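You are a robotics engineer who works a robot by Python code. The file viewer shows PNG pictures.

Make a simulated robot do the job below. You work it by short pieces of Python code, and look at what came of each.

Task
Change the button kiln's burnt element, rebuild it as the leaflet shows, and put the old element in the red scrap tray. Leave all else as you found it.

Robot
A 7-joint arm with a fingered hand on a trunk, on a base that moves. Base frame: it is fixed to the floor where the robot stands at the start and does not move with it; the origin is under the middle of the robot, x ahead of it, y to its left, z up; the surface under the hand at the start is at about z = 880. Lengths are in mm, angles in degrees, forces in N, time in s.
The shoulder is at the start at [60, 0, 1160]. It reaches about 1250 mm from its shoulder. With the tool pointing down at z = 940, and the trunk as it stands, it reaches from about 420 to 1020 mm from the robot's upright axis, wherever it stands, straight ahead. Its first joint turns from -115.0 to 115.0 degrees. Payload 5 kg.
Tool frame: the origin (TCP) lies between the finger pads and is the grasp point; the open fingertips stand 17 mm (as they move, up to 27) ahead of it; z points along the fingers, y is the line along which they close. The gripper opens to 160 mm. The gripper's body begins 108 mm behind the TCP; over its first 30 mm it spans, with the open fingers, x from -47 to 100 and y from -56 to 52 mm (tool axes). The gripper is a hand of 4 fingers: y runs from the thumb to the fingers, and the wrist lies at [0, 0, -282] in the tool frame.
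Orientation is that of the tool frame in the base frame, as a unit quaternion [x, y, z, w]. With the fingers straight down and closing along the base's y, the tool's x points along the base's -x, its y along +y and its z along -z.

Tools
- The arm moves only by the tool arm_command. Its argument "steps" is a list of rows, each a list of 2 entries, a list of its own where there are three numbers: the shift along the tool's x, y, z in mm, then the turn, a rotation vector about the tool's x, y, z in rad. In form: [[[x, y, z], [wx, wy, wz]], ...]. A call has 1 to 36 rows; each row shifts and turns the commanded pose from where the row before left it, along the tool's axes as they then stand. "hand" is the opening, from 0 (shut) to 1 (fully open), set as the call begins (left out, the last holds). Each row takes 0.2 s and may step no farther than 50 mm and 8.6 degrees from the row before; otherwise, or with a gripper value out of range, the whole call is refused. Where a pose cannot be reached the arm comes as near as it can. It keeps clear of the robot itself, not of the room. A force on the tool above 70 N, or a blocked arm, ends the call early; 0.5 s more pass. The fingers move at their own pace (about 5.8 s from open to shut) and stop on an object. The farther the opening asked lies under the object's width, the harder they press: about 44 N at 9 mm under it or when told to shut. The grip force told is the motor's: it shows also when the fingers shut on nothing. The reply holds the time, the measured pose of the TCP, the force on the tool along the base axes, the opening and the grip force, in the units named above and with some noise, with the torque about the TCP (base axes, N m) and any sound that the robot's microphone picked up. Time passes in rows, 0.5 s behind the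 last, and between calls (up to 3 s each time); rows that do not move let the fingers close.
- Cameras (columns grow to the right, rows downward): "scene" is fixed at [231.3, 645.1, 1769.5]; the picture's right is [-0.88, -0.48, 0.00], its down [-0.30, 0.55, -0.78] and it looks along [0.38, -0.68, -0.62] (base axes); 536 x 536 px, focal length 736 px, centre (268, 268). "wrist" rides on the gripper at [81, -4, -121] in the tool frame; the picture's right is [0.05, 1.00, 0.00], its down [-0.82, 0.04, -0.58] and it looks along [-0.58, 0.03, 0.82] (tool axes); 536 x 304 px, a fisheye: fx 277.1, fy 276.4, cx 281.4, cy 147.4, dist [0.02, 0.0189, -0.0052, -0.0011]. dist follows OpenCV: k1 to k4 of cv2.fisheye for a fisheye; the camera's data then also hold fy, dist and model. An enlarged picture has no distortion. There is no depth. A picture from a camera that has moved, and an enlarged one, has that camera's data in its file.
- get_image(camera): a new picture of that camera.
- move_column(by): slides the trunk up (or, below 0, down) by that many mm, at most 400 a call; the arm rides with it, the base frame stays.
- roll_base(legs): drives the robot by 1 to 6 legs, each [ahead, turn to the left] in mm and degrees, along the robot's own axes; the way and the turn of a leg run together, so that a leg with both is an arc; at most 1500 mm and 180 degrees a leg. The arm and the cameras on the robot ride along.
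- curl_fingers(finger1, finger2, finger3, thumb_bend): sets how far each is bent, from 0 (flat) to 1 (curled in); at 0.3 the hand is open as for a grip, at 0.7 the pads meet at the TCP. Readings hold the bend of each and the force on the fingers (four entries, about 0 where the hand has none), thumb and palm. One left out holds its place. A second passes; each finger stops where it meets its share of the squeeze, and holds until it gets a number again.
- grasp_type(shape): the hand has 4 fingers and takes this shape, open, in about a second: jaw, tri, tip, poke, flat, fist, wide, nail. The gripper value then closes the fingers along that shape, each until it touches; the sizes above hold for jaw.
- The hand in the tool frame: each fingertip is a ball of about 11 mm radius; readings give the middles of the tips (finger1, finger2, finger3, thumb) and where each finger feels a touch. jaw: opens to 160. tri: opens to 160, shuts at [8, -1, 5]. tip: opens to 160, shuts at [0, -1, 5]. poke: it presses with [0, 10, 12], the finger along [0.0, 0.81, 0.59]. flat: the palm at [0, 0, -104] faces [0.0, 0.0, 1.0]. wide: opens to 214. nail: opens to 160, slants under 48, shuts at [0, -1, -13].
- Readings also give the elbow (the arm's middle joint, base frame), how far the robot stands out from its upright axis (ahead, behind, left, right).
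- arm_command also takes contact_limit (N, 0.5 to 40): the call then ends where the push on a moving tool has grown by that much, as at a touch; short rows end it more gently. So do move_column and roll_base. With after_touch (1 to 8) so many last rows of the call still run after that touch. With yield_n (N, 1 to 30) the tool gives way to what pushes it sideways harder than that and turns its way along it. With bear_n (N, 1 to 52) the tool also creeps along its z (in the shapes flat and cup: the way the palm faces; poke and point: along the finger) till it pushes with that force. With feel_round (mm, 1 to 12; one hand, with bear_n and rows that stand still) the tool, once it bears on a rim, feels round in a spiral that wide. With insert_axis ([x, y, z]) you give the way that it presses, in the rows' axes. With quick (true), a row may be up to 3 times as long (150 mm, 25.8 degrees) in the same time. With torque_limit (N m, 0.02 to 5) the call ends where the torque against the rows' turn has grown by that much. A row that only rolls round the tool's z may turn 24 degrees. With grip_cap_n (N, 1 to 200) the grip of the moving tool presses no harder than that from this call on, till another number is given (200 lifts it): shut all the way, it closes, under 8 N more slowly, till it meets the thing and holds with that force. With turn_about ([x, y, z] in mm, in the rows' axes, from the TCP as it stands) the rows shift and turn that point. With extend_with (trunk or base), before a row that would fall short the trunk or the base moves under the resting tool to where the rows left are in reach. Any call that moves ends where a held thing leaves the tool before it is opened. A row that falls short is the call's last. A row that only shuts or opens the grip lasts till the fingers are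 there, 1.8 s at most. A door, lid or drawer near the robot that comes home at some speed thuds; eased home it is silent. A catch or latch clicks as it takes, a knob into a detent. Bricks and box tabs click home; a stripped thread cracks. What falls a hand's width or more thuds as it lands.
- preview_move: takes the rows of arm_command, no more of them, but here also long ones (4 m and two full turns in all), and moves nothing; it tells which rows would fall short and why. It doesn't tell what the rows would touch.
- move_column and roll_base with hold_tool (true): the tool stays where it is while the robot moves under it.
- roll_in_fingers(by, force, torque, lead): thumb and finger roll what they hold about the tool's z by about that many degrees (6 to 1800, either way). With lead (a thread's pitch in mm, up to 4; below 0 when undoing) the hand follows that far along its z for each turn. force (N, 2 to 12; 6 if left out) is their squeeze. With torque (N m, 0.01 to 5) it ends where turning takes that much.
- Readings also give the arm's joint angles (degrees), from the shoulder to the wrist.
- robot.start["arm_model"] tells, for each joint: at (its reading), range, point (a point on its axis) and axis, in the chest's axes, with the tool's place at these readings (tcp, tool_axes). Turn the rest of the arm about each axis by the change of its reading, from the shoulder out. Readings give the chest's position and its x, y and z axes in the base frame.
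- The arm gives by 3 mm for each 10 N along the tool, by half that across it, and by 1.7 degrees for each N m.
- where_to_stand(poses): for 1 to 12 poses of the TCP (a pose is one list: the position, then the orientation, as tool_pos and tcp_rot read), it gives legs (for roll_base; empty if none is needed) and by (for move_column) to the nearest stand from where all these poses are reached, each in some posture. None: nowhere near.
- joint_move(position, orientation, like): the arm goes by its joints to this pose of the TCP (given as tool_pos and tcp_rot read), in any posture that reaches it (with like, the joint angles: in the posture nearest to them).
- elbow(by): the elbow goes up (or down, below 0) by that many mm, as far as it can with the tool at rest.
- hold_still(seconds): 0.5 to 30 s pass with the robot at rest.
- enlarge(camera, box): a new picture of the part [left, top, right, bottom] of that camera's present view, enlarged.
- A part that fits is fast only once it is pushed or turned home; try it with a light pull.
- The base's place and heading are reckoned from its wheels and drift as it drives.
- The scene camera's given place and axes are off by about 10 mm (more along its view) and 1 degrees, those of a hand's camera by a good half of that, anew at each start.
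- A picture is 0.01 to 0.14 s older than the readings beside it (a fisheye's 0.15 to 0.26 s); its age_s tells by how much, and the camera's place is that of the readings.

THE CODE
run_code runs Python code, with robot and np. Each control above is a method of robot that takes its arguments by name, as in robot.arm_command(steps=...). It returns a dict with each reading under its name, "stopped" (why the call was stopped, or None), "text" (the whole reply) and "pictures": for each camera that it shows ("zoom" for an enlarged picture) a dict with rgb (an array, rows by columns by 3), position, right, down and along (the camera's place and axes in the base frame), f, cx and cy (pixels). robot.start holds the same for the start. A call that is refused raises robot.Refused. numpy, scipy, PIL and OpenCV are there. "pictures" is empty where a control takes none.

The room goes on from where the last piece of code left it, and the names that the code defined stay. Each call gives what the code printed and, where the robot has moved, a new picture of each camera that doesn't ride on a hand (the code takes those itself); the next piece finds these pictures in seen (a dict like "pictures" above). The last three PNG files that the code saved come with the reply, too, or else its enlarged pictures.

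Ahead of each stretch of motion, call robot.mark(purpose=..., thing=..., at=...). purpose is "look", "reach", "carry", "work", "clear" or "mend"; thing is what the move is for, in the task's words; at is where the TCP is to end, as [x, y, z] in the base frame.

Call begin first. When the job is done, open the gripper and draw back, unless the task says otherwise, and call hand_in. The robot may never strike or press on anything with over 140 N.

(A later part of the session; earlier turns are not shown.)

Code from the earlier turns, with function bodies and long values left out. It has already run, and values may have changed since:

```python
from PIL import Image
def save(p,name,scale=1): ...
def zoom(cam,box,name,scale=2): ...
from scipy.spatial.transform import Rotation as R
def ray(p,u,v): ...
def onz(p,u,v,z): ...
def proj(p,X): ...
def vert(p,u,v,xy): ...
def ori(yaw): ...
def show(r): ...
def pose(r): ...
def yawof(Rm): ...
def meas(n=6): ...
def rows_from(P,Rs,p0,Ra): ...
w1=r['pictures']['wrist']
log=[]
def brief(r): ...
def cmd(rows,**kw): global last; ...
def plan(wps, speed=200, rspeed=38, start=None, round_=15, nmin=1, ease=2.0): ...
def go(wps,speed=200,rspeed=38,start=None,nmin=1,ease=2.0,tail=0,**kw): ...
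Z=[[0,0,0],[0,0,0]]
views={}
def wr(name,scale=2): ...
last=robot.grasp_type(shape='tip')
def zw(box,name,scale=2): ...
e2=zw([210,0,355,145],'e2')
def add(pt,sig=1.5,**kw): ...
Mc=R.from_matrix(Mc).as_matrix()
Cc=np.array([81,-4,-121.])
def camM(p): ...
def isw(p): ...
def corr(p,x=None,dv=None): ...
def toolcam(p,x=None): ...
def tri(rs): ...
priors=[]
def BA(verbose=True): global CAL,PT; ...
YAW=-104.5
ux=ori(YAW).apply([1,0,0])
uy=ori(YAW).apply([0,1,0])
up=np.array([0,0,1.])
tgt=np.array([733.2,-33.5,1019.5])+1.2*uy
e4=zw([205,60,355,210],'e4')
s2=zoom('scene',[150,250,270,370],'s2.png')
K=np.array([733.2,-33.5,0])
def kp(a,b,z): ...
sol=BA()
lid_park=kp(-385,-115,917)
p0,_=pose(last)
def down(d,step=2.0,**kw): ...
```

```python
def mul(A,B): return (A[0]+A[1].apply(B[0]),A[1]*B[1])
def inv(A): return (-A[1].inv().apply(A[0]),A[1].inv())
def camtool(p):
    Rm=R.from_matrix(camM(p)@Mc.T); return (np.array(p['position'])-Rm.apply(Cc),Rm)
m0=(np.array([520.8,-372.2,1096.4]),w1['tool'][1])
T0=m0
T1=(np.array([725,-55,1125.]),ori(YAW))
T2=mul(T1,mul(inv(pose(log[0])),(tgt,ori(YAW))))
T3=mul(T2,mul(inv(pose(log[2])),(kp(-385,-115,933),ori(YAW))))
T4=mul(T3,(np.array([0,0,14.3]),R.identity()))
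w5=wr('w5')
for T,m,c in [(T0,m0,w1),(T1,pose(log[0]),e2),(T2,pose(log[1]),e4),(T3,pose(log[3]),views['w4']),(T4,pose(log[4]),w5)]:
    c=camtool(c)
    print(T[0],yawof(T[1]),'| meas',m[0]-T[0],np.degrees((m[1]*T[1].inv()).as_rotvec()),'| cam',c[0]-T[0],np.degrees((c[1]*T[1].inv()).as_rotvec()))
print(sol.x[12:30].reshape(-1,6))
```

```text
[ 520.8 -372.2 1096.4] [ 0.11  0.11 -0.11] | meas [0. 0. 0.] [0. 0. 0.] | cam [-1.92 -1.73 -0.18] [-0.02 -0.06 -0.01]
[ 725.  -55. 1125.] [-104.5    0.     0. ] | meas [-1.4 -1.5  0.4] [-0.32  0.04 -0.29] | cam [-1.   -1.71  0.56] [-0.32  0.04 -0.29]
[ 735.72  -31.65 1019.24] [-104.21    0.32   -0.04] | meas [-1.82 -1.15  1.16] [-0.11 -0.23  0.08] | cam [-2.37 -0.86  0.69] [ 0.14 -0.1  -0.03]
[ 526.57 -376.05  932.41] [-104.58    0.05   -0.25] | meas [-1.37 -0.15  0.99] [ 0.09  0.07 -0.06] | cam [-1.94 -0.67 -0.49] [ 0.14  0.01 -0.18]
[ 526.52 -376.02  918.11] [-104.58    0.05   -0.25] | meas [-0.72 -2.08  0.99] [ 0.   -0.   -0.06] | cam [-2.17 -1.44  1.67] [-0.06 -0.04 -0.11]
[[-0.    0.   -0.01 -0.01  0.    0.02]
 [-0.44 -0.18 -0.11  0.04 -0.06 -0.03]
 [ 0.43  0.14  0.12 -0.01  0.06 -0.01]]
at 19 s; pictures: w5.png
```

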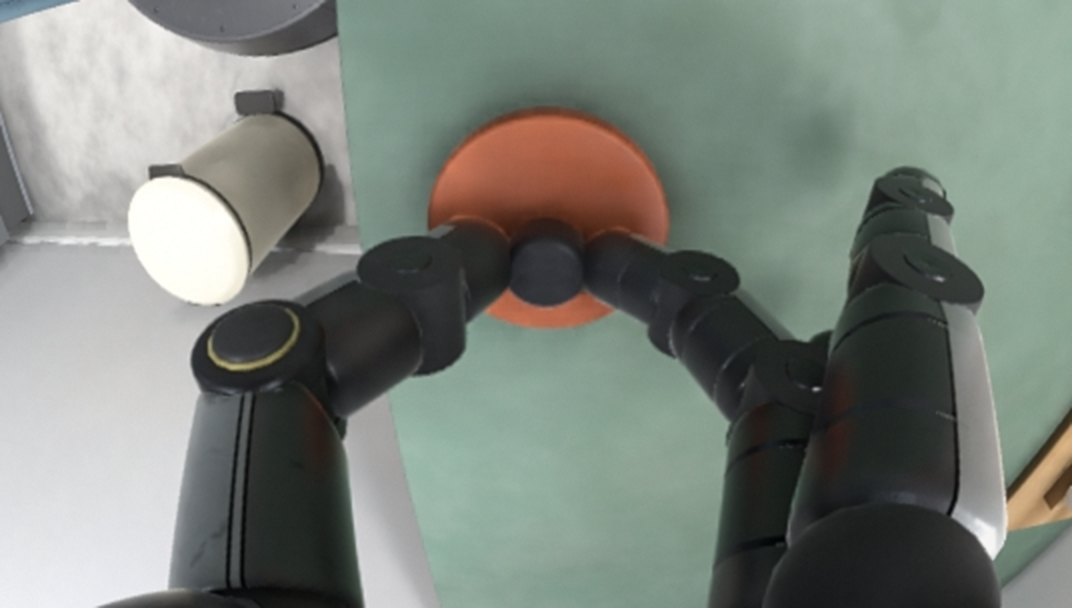

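```python
dR=R.from_rotvec(np.radians([-0.02,-0.03,-0.08])); dP=np.array([-1.55,-1.1,0.55])
def fix(T): return (T[0]+dP,dR*T[1])
def setcam(p,T):
    p['rawpos']=p.get('rawpos',p['position']); p['position']=T[0]+T[1].apply(Cc)
    p['right'],p['down'],p['along']=(T[1].as_matrix()@Mc).T; p['cmd']=T
for ns,T in [(['w1','e1'],T0),(['w2','e2','e3'],T1),(['w3','e4','e5'],T2),(['w4'],T3),(['w5'],T4)]:
    for n in ns: setcam(views[n],fix(T))
sol=BA(); print(sol.x[12:30].reshape(-1,6))
CMD=fix(T4); lid_pick=fix(T2); lid_park=CMD
resid=[]
def track(r):
    m=pose(r); e=np.r_[m[0]-CMD[0],np.degrees((m[1]*CMD[1].inv()).as_rotvec())]; resid.append(e); print('   CMD',CMD[0],yawof(CMD[1]),'meas-cmd',e)
def resync_z():
    global CMD
    c=camtool(robot.get_image(camera='wrist')['pictures']['wrist'])
    z=(c[0][2]+last['tool_pos'][2])/2
    CMD=(np.array([CMD[0][0],CMD[0][1],z]),CMD[1]); print('   cam-cmd',c[0]-CMD[0])
def cmd(rows,**kw):
    global last,CMD
    last=robot.arm_command(steps=rows,**kw); log.append(last); brief(last)
    for s,w_ in rows: CMD=mul(CMD,(np.array(s,float),R.from_rotvec(w_)))
    if last['stopped'] or 'bear_n' in kw: resync_z()
    track(last); return last
def go(wps,speed=200,rspeed=38,nmin=1,ease=2.0,tail=0,head=0,**kw):
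    rows=[Z]*head+plan(wps,speed,rspeed,CMD,nmin=nmin,ease=ease)+[Z]*tail
    assert len(rows)<=36,len(rows)
    return cmd(rows,**kw)
def wr(name,scale=2):
    p=robot.get_image(camera='wrist')['pictures']['wrist']; p['tool']=pose(last); p['tips']=np.array(last['fingertips']); views[name]=p; save(p,name+'.png',scale); setcam(p,CMD); return p
def zw(box,name,scale=2):
    p=zoom('wrist',box,name+'.png',scale); p['tool']=pose(last); p['tips']=np.array(last['fingertips']); views[name]=p; setcam(p,CMD); return p
def zs(box,name):
    p=zoom('scene',box,name+'.png'); views[name]=p; return p
def zat(P,name,half=45):
    u,v=proj(corr(robot.start['pictures']['scene']),P)[0]; u=int(round(u));v=int(round(v))
    return zs([u-half,v-half,u+half,v+half],name)
K=(PT['nutA']+PT['nutB'])/2; K[2]=0
gB=np.r_[PT['nutB'][:2],1003]+0.5*uy; gA=np.r_[PT['nutA'][:2],1003]+0.5*uy
robot.mark(purpose='reach',thing='brass nut (right)',at=gB.tolist())
p0=CMD[0]
go([(p0+30*up,YAW,90),(p0+85*up+25*ux+10*uy,YAW),(gB+50*up-45*ux-15*uy,YAW),(gB+30*up,YAW,150),(gB,YAW,60)],speed=220,head=2,hand=0.27)
e6=zw([205,60,355,210],'e6'); s4=zat(gB,'s4')
```

```text
cost 8.60120644995047 n 77 max 1.4116883512112581 8
CAL [-3.97  6.34  2.58  0.06 -0.62  0.24  2.39  4.25 -5.65  0.25  0.28 -0.65]
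sd [5.07 4.04 4.01 0.2  0.24 0.2  1.17 0.91 1.41 0.2  0.19 0.23]
A [ 773.42 -400.77  901.81] [1.19 1.17 2.  ]
B [ 817.89 -417.42  984.64] [1.27 1.22 1.78]
C [ 818.89 -272.82  902.68] [0.9  1.13 1.99]
D [ 863.19 -288.75  986.16] [1.08 1.27 1.89]
N1 [ 800.04 -396.11  943.57] [1.18 1.17 1.87]
N2 [ 836.92 -293.33  944.15] [0.94 1.19 1.86]
bc [ 642.53 -110.46  929.2 ] [0.99 1.45 2.21]
board [ 784.19 -675.04  890.04] [2.52 5.12 3.85]
eA1 [733.56  20.38 989.11] [1.   1.05 1.43]
eA2 [758.48  13.99 989.07] [1.01 1.05 1.45]
eB1 [707.56 -80.13 989.11] [0.76 1.01 1.43]
eB2 [732.36 -86.48 989.05] [0.76 1.01 1.45]
knob [ 732.87  -32.67 1022.03] [0.87 1.05 1.46]
nutA [ 752.76   43.54 1002.73] [1.08 1.09 1.42]
nutB [ 713.14 -109.63 1002.8 ] [0.71 1.02 1.4 ]
[[ 0.   -0.06  0.04  0.02  0.    0.01]
 [-0.12  0.15 -0.08 -0.04 -0.03  0.02]
 [ 0.11 -0.06  0.02  0.03  0.03 -0.03]]
t 24.1 pos [ 713.4 -109.  1003.2] ypr [-104.13    0.02    0.16] F [0.2, 0.2, -0.2] T [-0.02, 0.01, -0.02] w 44.1 gf 0.0 stop None
    finger forces: [0.0, 0.0, 0.1, 0.1, 0.1, 0.0]
    fingertips: [[30.0, 124.3, -15.0], [-0.1, 31.8, 5.5], [-30.2, 125.2, -14.7], [0.0, -35.2, 4.3]]
    joints allow a turn about the tool's z of: [220.0, -240.0]
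   CMD [ 713.62 -109.76 1003.  ] [-104.5    0.     0. ] meas-cmd [-0.22  0.76  0.2  -0.02 -0.16  0.37]
at 24 s; pictures: scene, e6.png, s4.png
```

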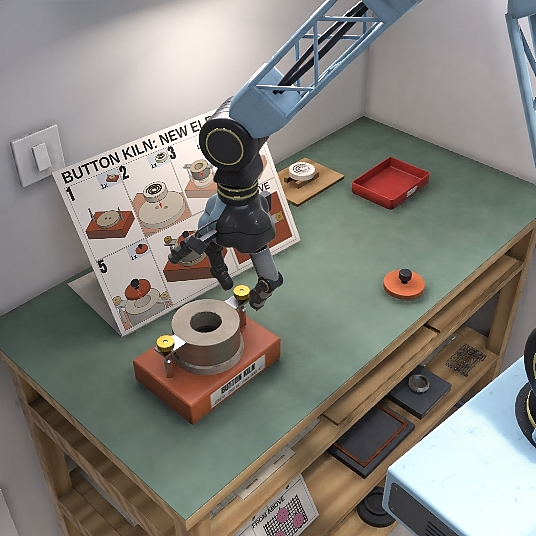

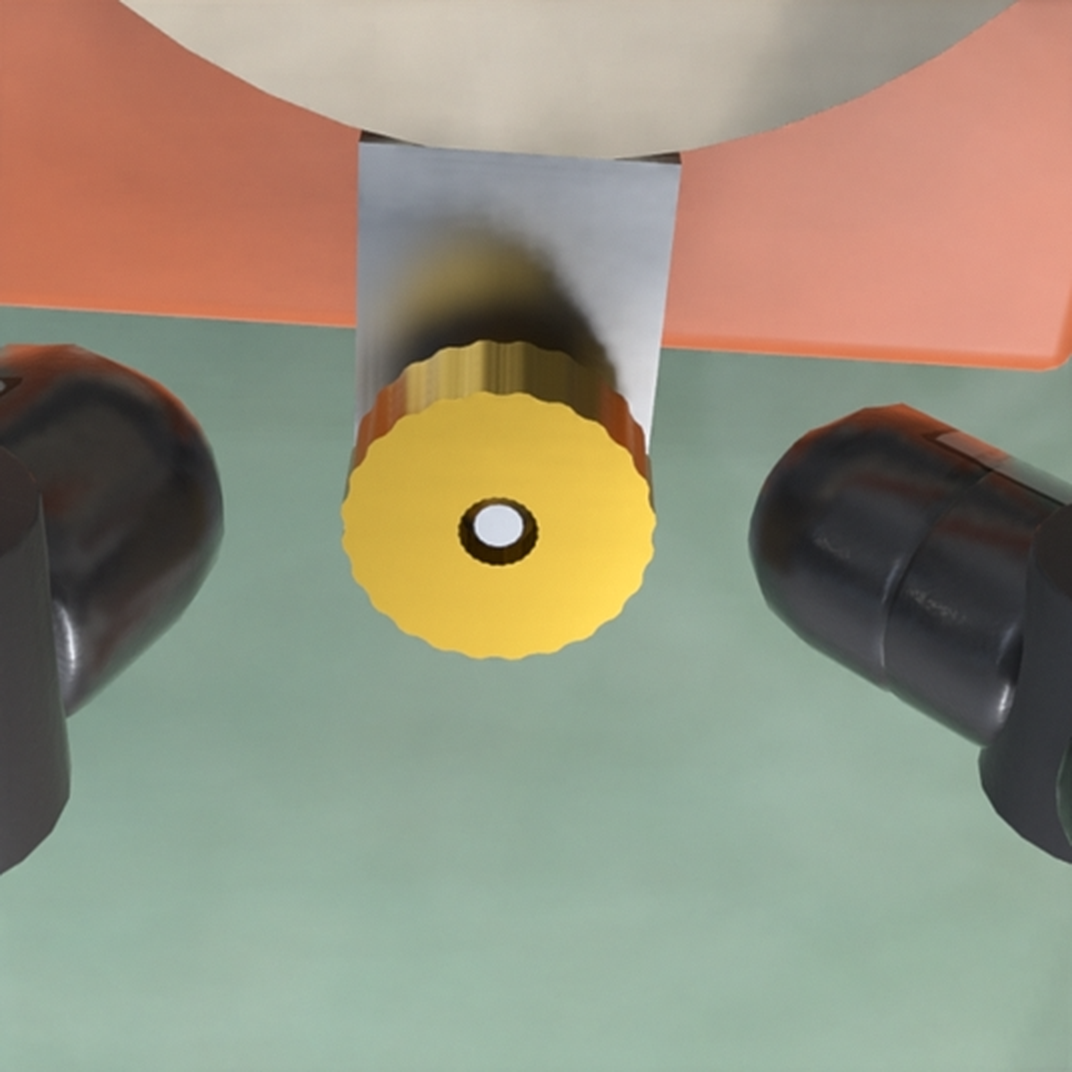

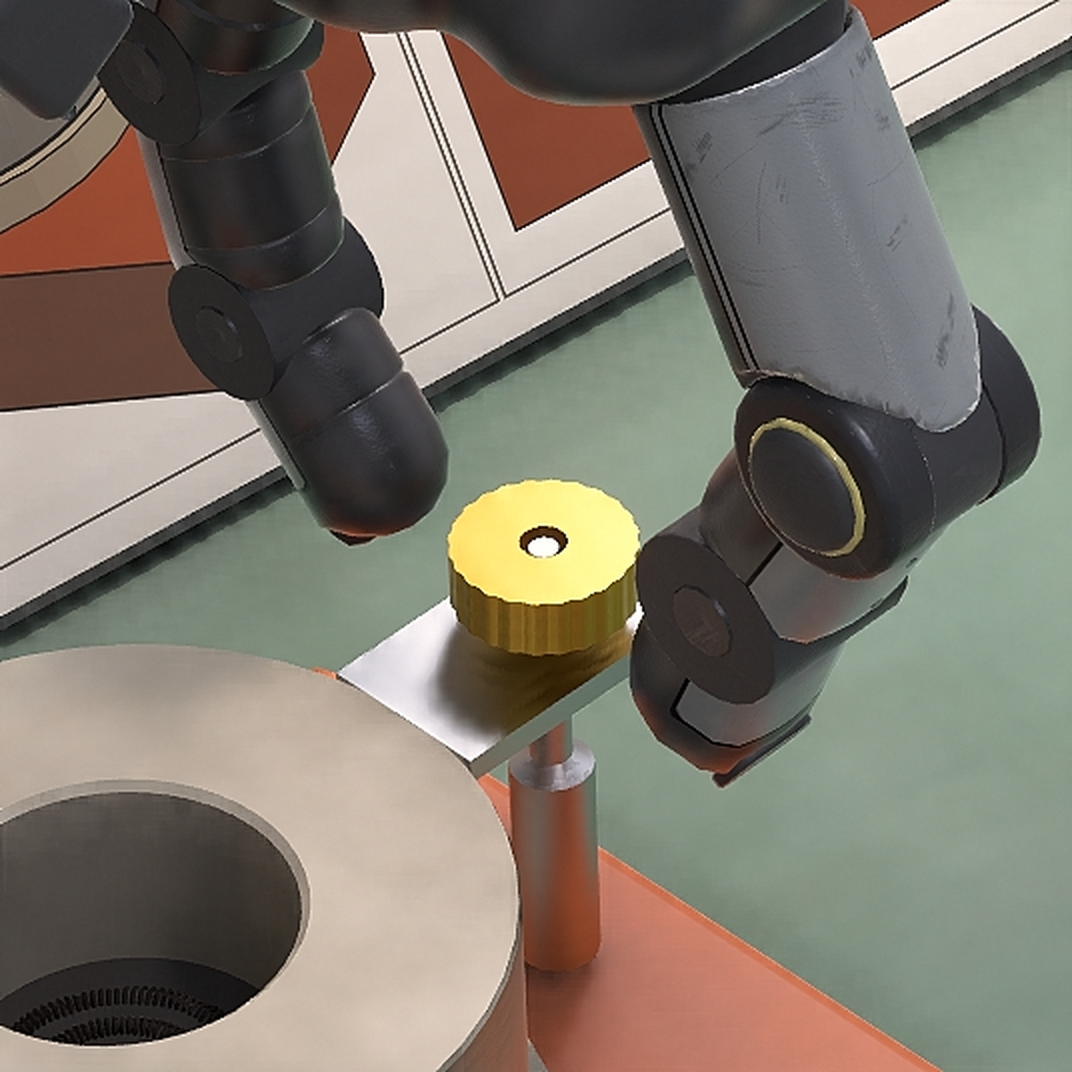

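```python
add('nutB',e6=(498.5,531.5),s4=(544,541)); add('eB1',e6=(359,142),s4=(471,763)); add('eB2',e6=(681,165),s4=(338,673))
def roll(**kw):
    global last
    last=robot.roll_in_fingers(**kw); log.append(last); brief(last); resync_z(); track(last); return last
robot.mark(purpose='work',thing='brass nut (right)',at=gB.tolist())
roll(by=-360,force=10,lead=-1.5)
e7=zw([205,60,355,210],'e7'); s5=zat(gB,'s5')
```

```text
t 77.0 pos [ 697.3 -109.8 1006. ] ypr [98.92 -2.1  -0.16] F [0.7, -0.1, 0.9] T [0.02, 0.0, -0.02] w 59.0 gf 0.1 stop None
    mean force: [-0.72, -0.55, 0.12]
    finger forces: [0.0, 0.0, 0.1, 0.1, 0.0, 0.0]
    fingertips: [[30.4, 124.3, -14.1], [-0.4, 35.7, 6.0], [-30.0, 123.3, -15.6], [0.3, -47.0, 3.7]]
    fingers rolled: -360.0
    strokes: 8
   cam-cmd [-16.6    0.03  -0.44]
   CMD [ 713.62 -109.76 1005.56] [-104.5    0.     0. ] meas-cmd [ -16.32   -0.04    0.44    0.37    2.92 -156.55]
at 77 s; pictures: scene, e7.png, s5.png
```

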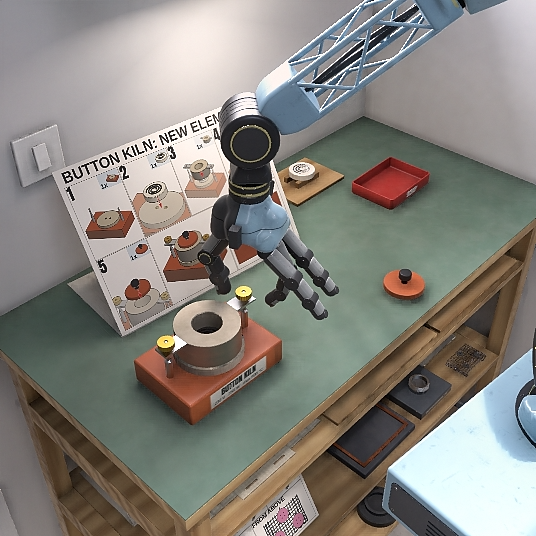

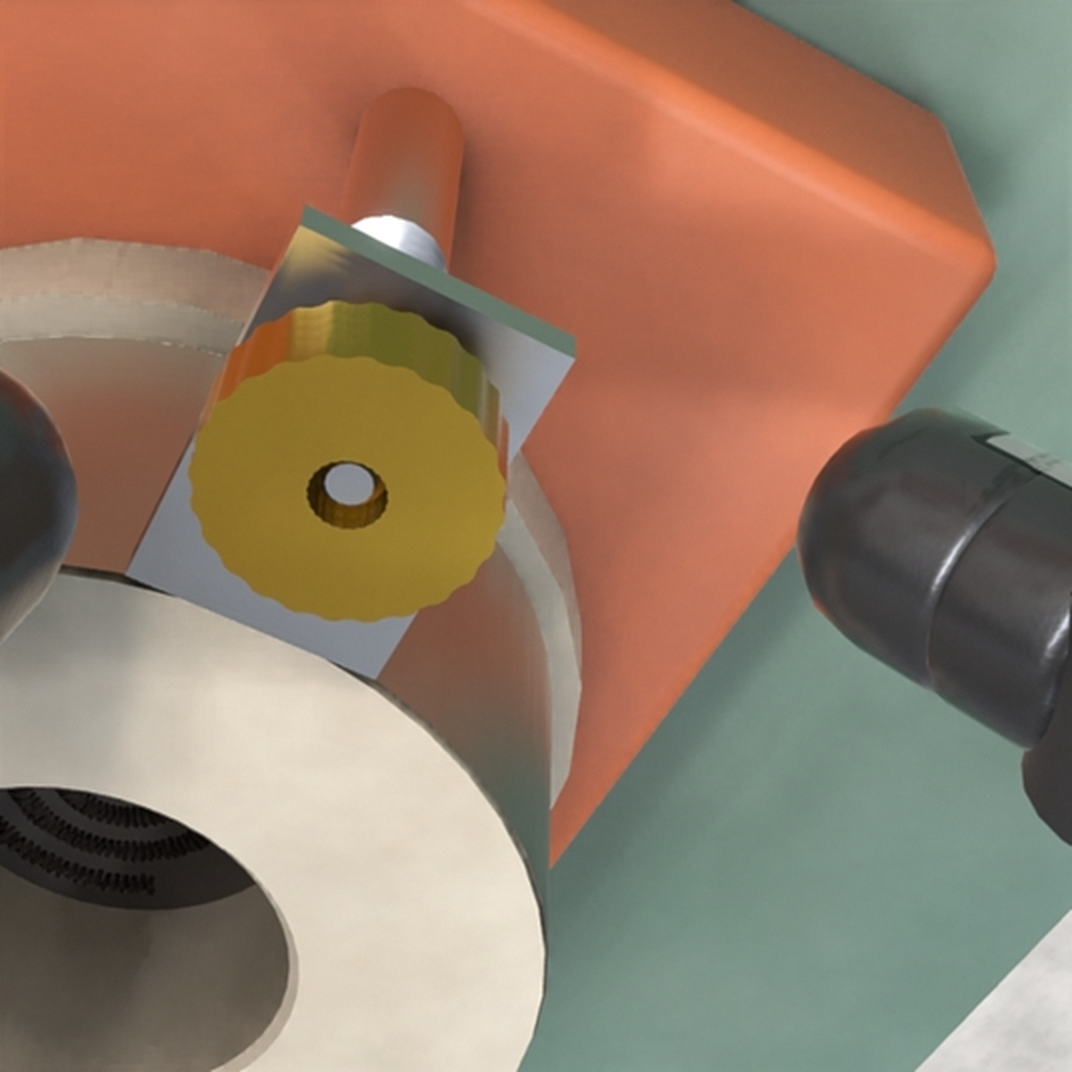

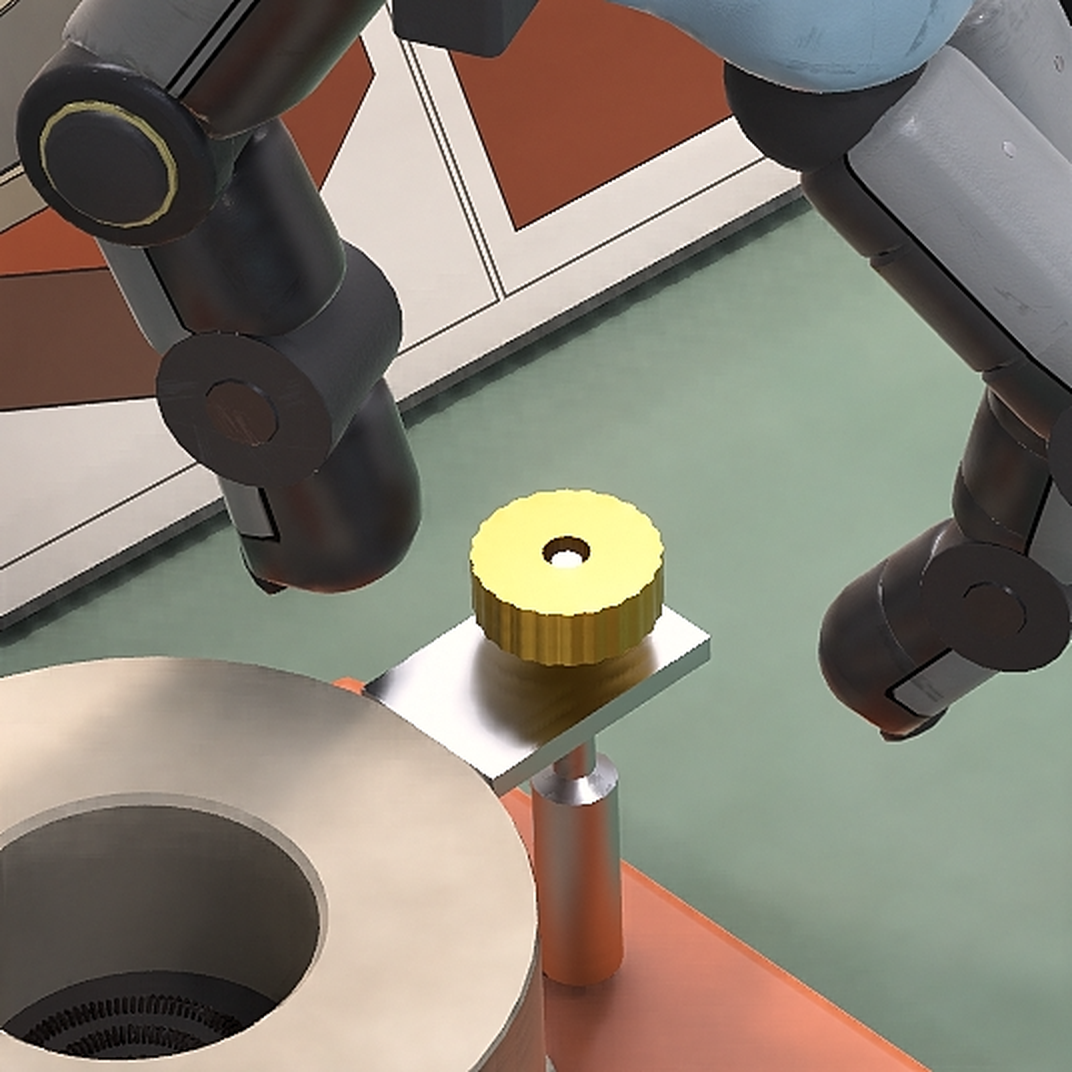

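```python
print(last['text']); print(log[-2]['joint angles'])
c4=corr(s4); c5=corr(s5)
for a,b in [((471,763),(494,781)),((338,673),(364,688))]:
    print(onz(c5,b[0]/2,b[1]/2,989.1)-onz(c4,a[0]/2,a[1]/2,989.1))
a=onz(c4,544/2,546/2,1001.8); b=onz(c5,566/2,562/2,1001.8); print(a,b, vert(c4,544/2,541/2,a),vert(c5,566/2,551/2,b))
zk2=zs([120,265,290,435],'zk2')
```

```text
t: 77.0
tool_pos: [697.3, -109.8, 1006.0]
tcp_rot: [0.76, -0.65, -0.013, -0.013]
contact_force: [0.7, -0.1, 0.9]
mean force: [-0.72, -0.55, 0.12]
wrist_torque: [0.02, 0.0, -0.02]
grip_width: 59.0
grasp_force: 0.1
shape: tip
bend: [0.01, 0.57, 0.02, 0.53]
finger forces: [0.0, 0.0, 0.1, 0.1, 0.0, 0.0]
fingertips: [[30.4, 124.3, -14.1], [-0.4, 35.7, 6.0], [-30.0, 123.3, -15.6], [0.3, -47.0, 3.7]]
joint angles: [44.0, 38.6, 70.5, 123.2, -45.2, 52.0, -155.3]
elbow: [364.2, -315.2, 1541.2]
trunk travel left (down, up): [-515.0, 475.0]
robot x, y, heading: [129.0, -21.1, -20.0]
stands out: [652.0, 310.0, 350.0, 350.0]
chest position: [129.0, -22.6, 1160.2]
chest axes: [[0.9404, -0.34, -0.0001], [0.34, 0.9404, 0.0], [0.0001, 0.0, 1.0]]
fingers rolled: -360.0
strokes: 8
[13.7, 22.3, 31.1, 121.5, -17.6, 40.3, 23.3]
[-4.51  1.6   0.  ]
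[-4.66  0.93  0.  ]
[ 713.28 -109.9  1001.8 ] [ 709.01 -108.47 1001.8 ] [ 713.26 -109.92 1002.68] [ 708.96 -108.5  1003.73]
at 77 s; pictures: zk2.png
```

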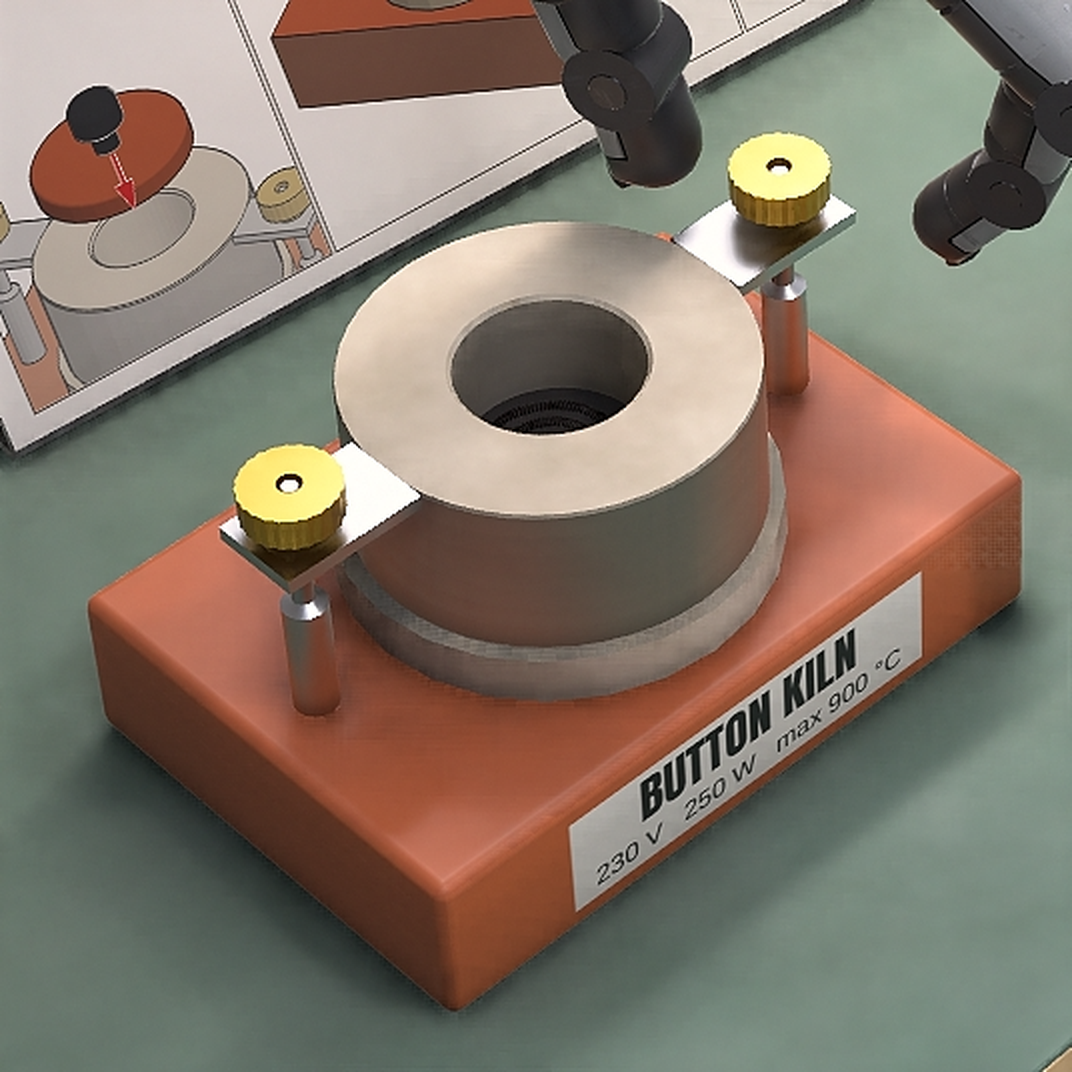

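```python
raw=robot.get_image(camera='wrist')['pictures']['wrist']
c=camtool(raw); m=pose(last)
print(c[0],yawof(c[1]),m[0],yawof(m[1]))
CMD=((c[0]+m[0])/2,R.concatenate([c[1],m[1]]).mean())
setcam(e7,CMD)
add('nutB2',e7=(347.5,495),s5=(566,551),zk2=(779,165))
add('fB1',e7=(375,678),s5=(494,781)); add('fB2',e7=(129,577),s5=(364,688)); add('fB3',e7=(574,358),s5=(710,638))
add('nutA2',zk2=(290,483))
priors.append(lambda D:np.array([D['fB1'][2]-D['eB1'][2],D['fB2'][2]-D['eB2'][2],D['fB3'][2]-D['eB1'][2],D['nutA2'][2]-D['nutA'][2]])/0.15)
sol=BA(); print(sol.x[12:42].reshape(-1,6))
```

```text
[ 697.03 -109.73 1005.12] [98.83 -1.89 -0.15] [ 697.3 -109.8 1006. ] [98.92 -2.1  -0.16]
cost 14.321963982870408 n 98 max 1.4183759074322937 8
CAL [-5.08  6.03  1.05  0.03 -0.57  0.24  2.97  4.34 -5.67  0.31  0.23 -0.57]
sd [4.37 3.75 3.83 0.19 0.21 0.18 0.66 0.8  0.94 0.18 0.16 0.21]
A [ 773.35 -400.96  901.42] [1.1  1.14 1.86]
B [ 817.83 -417.66  984.32] [1.19 1.19 1.65]
C [ 819.06 -273.06  902.31] [0.79 1.09 1.86]
D [ 863.43 -289.02  985.75] [0.99 1.25 1.76]
N1 [ 800.   -396.33  943.22] [1.1  1.15 1.74]
N2 [ 837.06 -293.6   943.83] [0.84 1.17 1.74]
bc [ 642.77 -110.66  928.42] [0.79 1.15 2.06]
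board [ 783.78 -675.39  889.57] [2.38 5.05 3.7 ]
eA1 [734.17  20.21 988.16] [0.57 0.59 1.12]
eA2 [759.18  13.77 988.19] [0.59 0.6  1.14]
eB1 [707.92 -80.64 987.96] [0.36 0.42 1.1 ]
eB2 [732.74 -87.1  988.22] [0.37 0.43 1.12]
fB1 [703.46 -78.9  987.92] [0.38 0.44 1.1 ]
fB2 [727.96 -86.07 988.28] [0.4  0.44 1.12]
fB3 [ 692.52 -117.54  987.93] [0.35 0.4  1.1 ]
knob [ 733.39  -32.95 1021.39] [0.46 0.59 1.2 ]
nutA [ 753.46   43.45 1002.01] [0.64 0.67 1.12]
nutA2 [ 752.45   43.52 1002.01] [0.79 0.83 1.13]
nutB [ 713.53 -109.81 1002.18] [0.34 0.45 1.1 ]
nutB2 [ 709.57 -109.12 1002.71] [0.35 0.4  1.08]
[[-0.06 -0.02  0.04  0.01 -0.02  0.01]
 [ 0.12 -0.01  0.05  0.    0.02  0.  ]
 [ 0.01 -0.06 -0.48  0.02  0.01 -0.02]
 [-0.07  0.23  0.08 -0.06 -0.04  0.01]
 [ 0.17 -0.13  0.26  0.05  0.05 -0.01]]
at 77 s; pictures: none, as the robot has not moved
```

```python
def onplane(p,u,v,P,n):
    o,d=ray(p,u,v); return o+d*((P-o)@n)/(d@n)
def intool(T,X): return T[1].inv().apply(X-T[0])
for uv,xx in [((272,592),-5),((892,740),-5),((240,412),-14),((995,607),-12)]:
    print(intool(CMD,onplane(corr(s5),uv[0]/2,uv[1]/2,CMD[0]+CMD[1].apply([xx,0,0]),CMD[1].apply([1,0,0]))))
T=e6['cmd']
for uv,xx in [((723,785),6),((352,543),5),((702,620),14),((220,333),12)]:
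    print(intool(T,onplane(corr(s4),uv[0]/2,uv[1]/2,T[0]+T[1].apply([xx,0,0]),T[1].apply([1,0,0]))))
NB=np.array([709.5,-109.0,0])
def spin(deg,mx=24.0):
    # rows that turn about the upright by deg (positive: anticlockwise from above), eased at both ends
    n=int(np.ceil(abs(deg)/(mx-0.1)+1)); w=np.ones(n)
    if n>2: w[0]=w[-1]=0.5
    return [[[0,0,0],[0,0,float(-np.radians(deg)*x/w.sum())]] for x in w]
rows=rows_from([(CMD[0]+NB+1008*up)/2,NB+1008*up],[ori(94),ori(86)],*CMD)+spin(-311)
print(robot.preview_move(steps=rows)['text'])
```

```text
[ -5.   -52.91  16.56]
[-5.   36.55 16.44]
[-14.   -52.22 -20.98]
[-12.    53.03 -16.24]
[  6.   -39.25  16.59]
[ 5.   32.73 16.84]
[ 14.   -44.24 -20.31]
[ 12.    49.1  -15.31]
every row is in reach
fingertips at the last pose, as now bent (base frame): [[643.0, -217.0, 1023.0], [684.0, -134.0, 1002.0], [601.0, -175.0, 1023.0], [741.0, -77.0, 1004.0]]
at 77 s; pictures: scene
```

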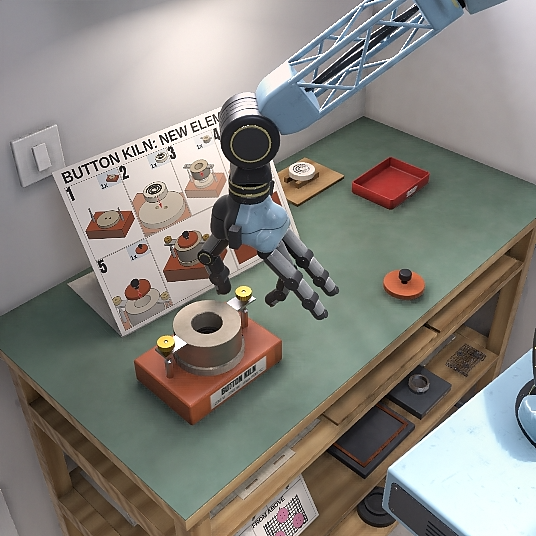

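```python
robot.mark(purpose='mend',thing='brass nut (right)',at=(NB+1008*up).tolist())
cmd(rows,hand=0.28); print(last['joint angles'])
e8=zw([205,60,355,210],'e8'); s6=zat(gB,'s6')
print(proj(corr(e8),NB+1003.1*up)*2)
```

```text
t 81.4 pos [ 710.  -108.6 1007.6] ypr [134.57  -0.32   0.13] F [1.5, -0.2, 0.6] T [-0.02, -0.02, 0.01] w 43.5 gf 0.1 stop None
    finger forces: [0.0, 0.0, 0.0, 0.0, 0.0, 0.1]
    fingertips: [[30.4, 119.3, -9.7], [0.1, 33.3, 7.4], [-29.8, 121.6, -12.8], [0.6, -34.7, 3.8]]
    joints allow a turn about the tool's z of: [100.0, -360.0]
   CMD [ 709.5 -109.  1008. ] [135.   0.   0.] meas-cmd [ 0.5   0.4  -0.4   0.13  0.32 -0.43]
[-16.9, 19.1, -4.8, 121.4, 2.4, 39.9, 126.0]
[[500.88 504.63]]
at 81 s; pictures: scene, e8.png, s6.png
```

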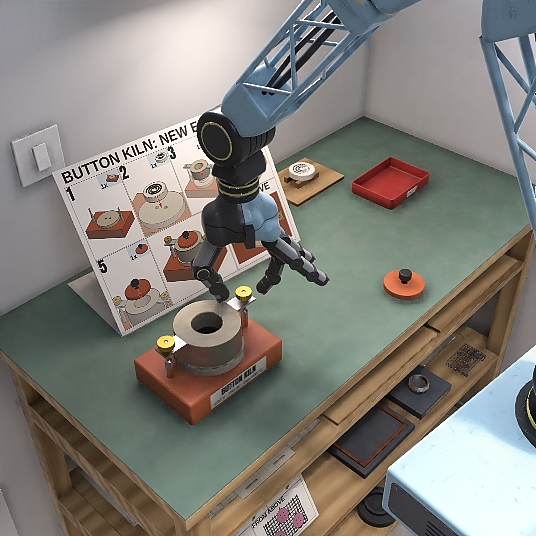

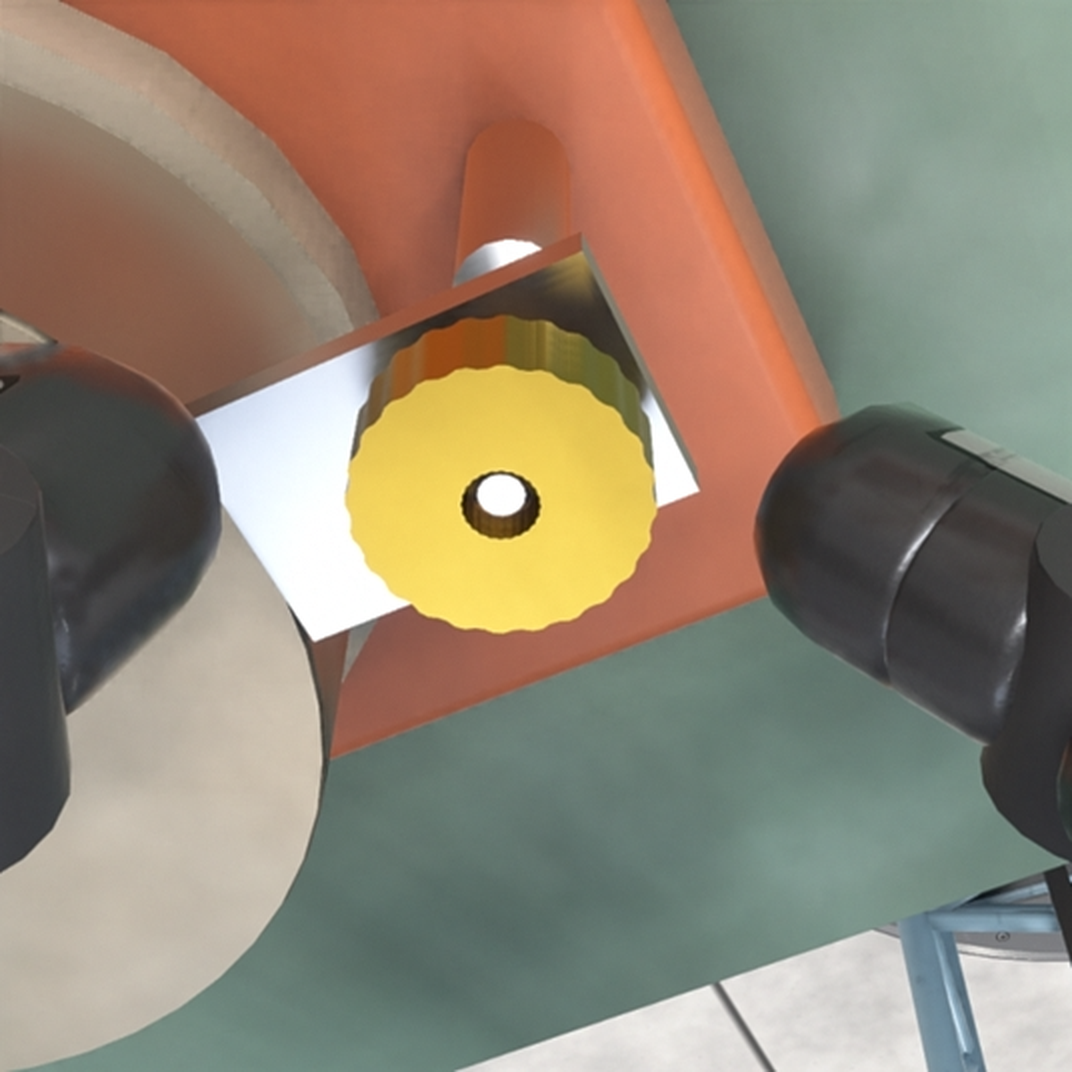

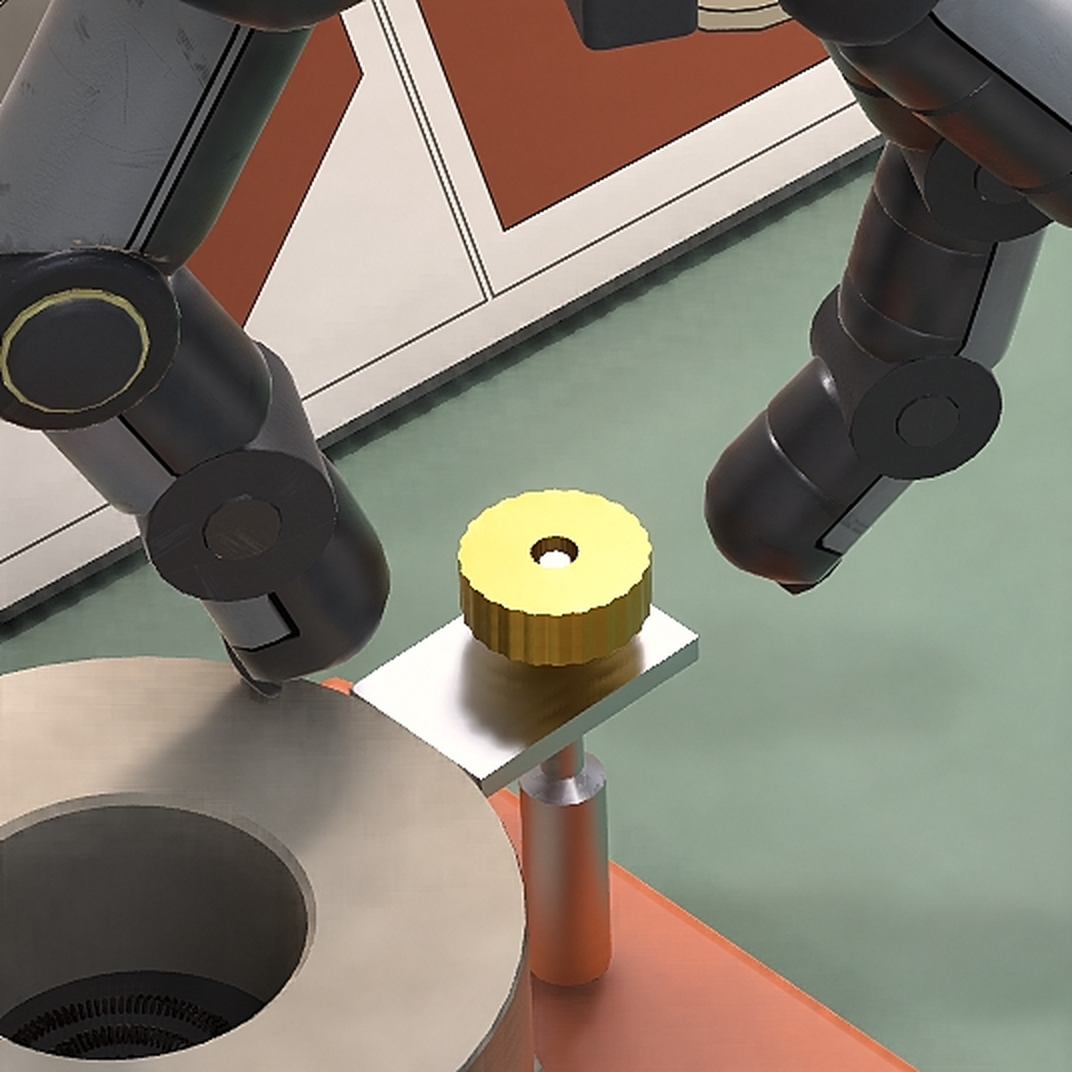

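```python
def resync_z(yaw=False):
    global CMD
    c=camtool(robot.get_image(camera='wrist')['pictures']['wrist'])
    z=(c[0][2]+last['tool_pos'][2])/2
    Rm=CMD[1]; e=(Rm.inv()*R.concatenate([c[1],pose(last)[1]]).mean()).as_rotvec()
    if abs(e[2])>np.radians(1.5): Rm=Rm*R.from_rotvec([0,0,e[2]])
    CMD=(np.array([CMD[0][0],CMD[0][1],z]),Rm); print('   cam-cmd',c[0]-CMD[0])
BOXB=[196,247,286,337]
robot.mark(purpose='work',thing='brass nut (right)',at=(NB+1008*up).tolist())
cmd([Z],hand=0.11,grip_cap_n=8)
if last['grasp_force']>4:
    cmd(spin(270,18),contact_limit=6); print(last['joint angles'])
e9=zw([205,60,355,210],'e9'); s7=zs(BOXB,'s7')
```

```text
t 83.1 pos [ 710.4 -108.8 1007.2] ypr [134.82  -0.12   0.3 ] F [-1.3, -0.7, 0.2] T [-0.03, 0.01, -0.01] w 23.5 gf 7.7 stop None
    mean force: [-0.66, -0.7, 0.26]
    finger forces: [0.0, 6.6, 0.1, 0.0, 4.2, 0.1]
    fingertips: [[29.9, 110.1, -3.4], [0.0, 21.2, 6.4], [-30.4, 110.4, -3.0], [0.2, -22.2, 3.2]]
    touch: [-, [0.3, 12.9, 7.5], -, [-1.2, -12.0, 7.6]]
    joints allow a turn about the tool's z of: [100.0, -360.0]
   CMD [ 709.5 -109.  1008. ] [135.   0.   0.] meas-cmd [ 0.9   0.2  -0.8  -0.12  0.3  -0.18]
t 87.0 pos [ 708.9 -107.6 1008.6] ypr [45.28  0.09 -0.21] F [-0.7, -0.4, 2.7] T [-0.02, -0.01, -0.06] w 22.3 gf 8.5 stop None
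    finger forces: [0.0, 6.5, 0.1, 0.0, 6.7, 0.1]
    fingertips: [[30.1, 97.4, 4.3], [-0.3, 20.1, 5.3], [-30.0, 94.8, 4.8], [0.0, -23.2, 3.4]]
    touch: [-, [0.9, 11.2, 6.4], -, [-2.1, -12.7, 8.0]]
    joints allow a turn about the tool's z of: [360.0, -90.0]
   CMD [ 709.5 -109.  1008. ] [45.  0.  0.] meas-cmd [-0.6   1.4   0.6  -0.21 -0.09  0.28]
[33.3, 29.4, 56.2, 121.8, -34.7, 46.2, -110.6]
at 87 s; pictures: scene, e9.png, s7.png
```

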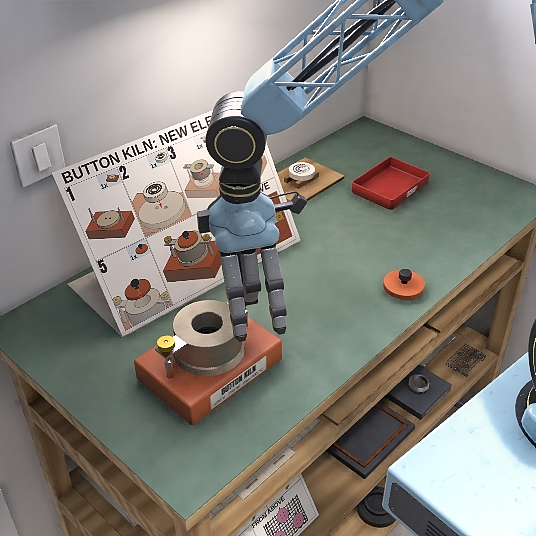

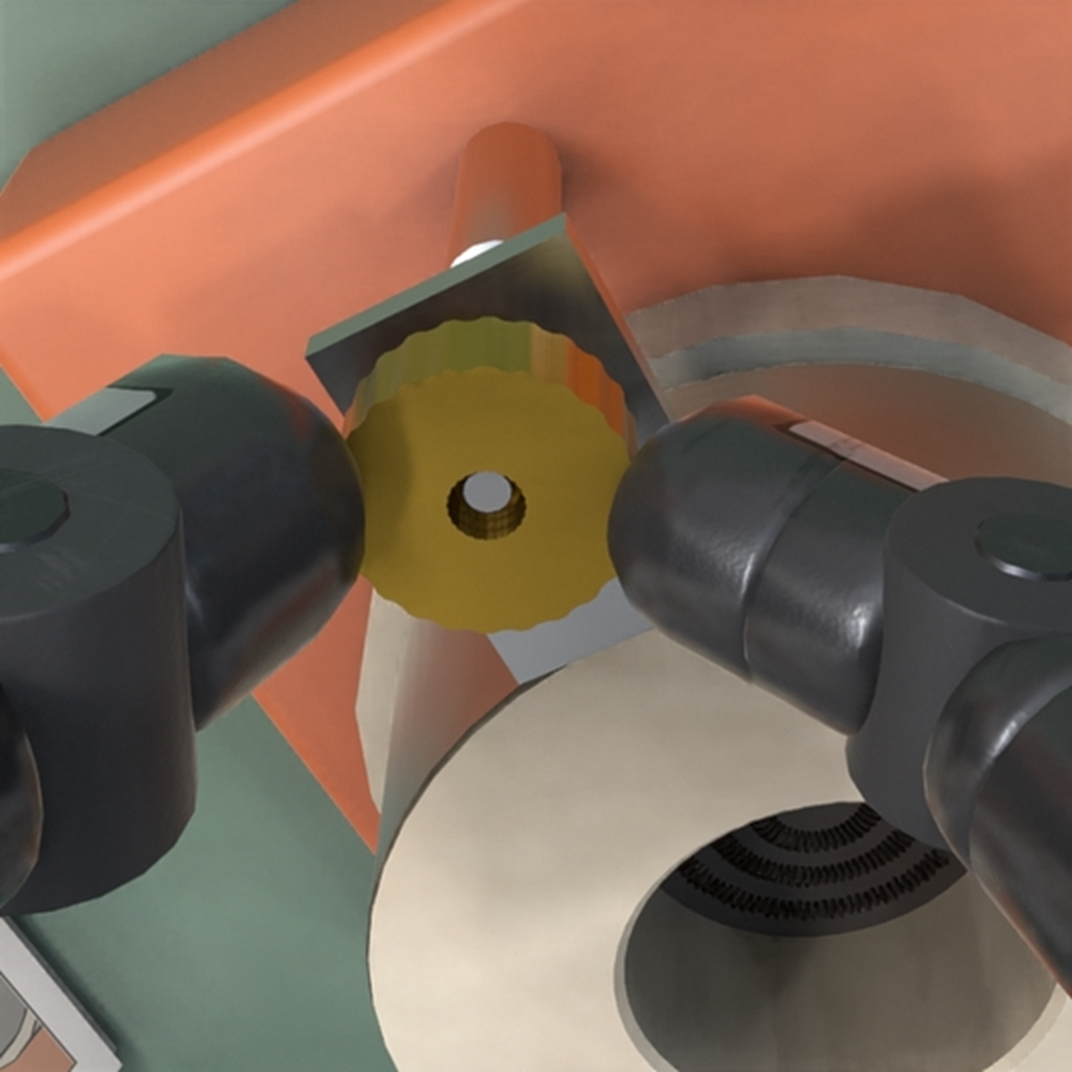

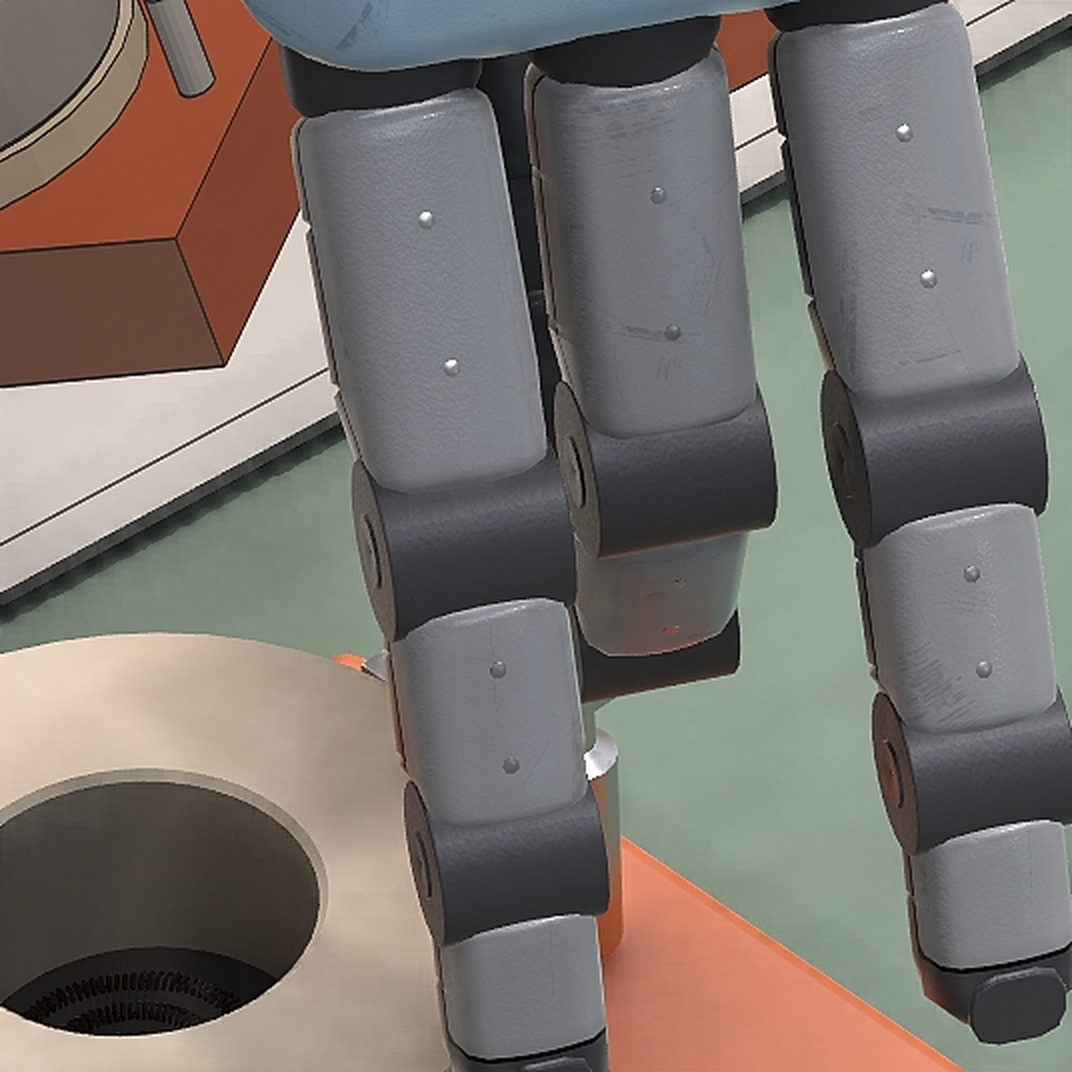

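```python
def crop(p,u2,v2,h=30,s=8):
    im=Image.fromarray(np.asarray(p['rgb']).astype(np.uint8)); u=int(round(u2/2));v=int(round(v2/2))
    return im.crop((u-h,v-h,u+h,v+h)).resize((2*h*s,2*h*s),Image.BICUBIC)
def strip(ims,name,cols=None):
    cols=cols or len(ims); w,h=ims[0].size; o=Image.new('RGB',(w*cols,h*int(np.ceil(len(ims)/cols))))
    for i,im in enumerate(ims): o.paste(im,(w*(i%cols),h*(i//cols)))
    o.save(name)
strip([crop(e6,498,531,25,10),crop(e8,501,505,25,10),crop(e9,486,505,25,10)],'cmp.png')
strip([crop(e8,501,495,100,3),crop(e9,486,495,100,3)],'cmp2.png')
n1=zw([245,100,305,160],'n1')
```

```text
at 87 s; pictures: cmp.png, cmp2.png, n1.png
```

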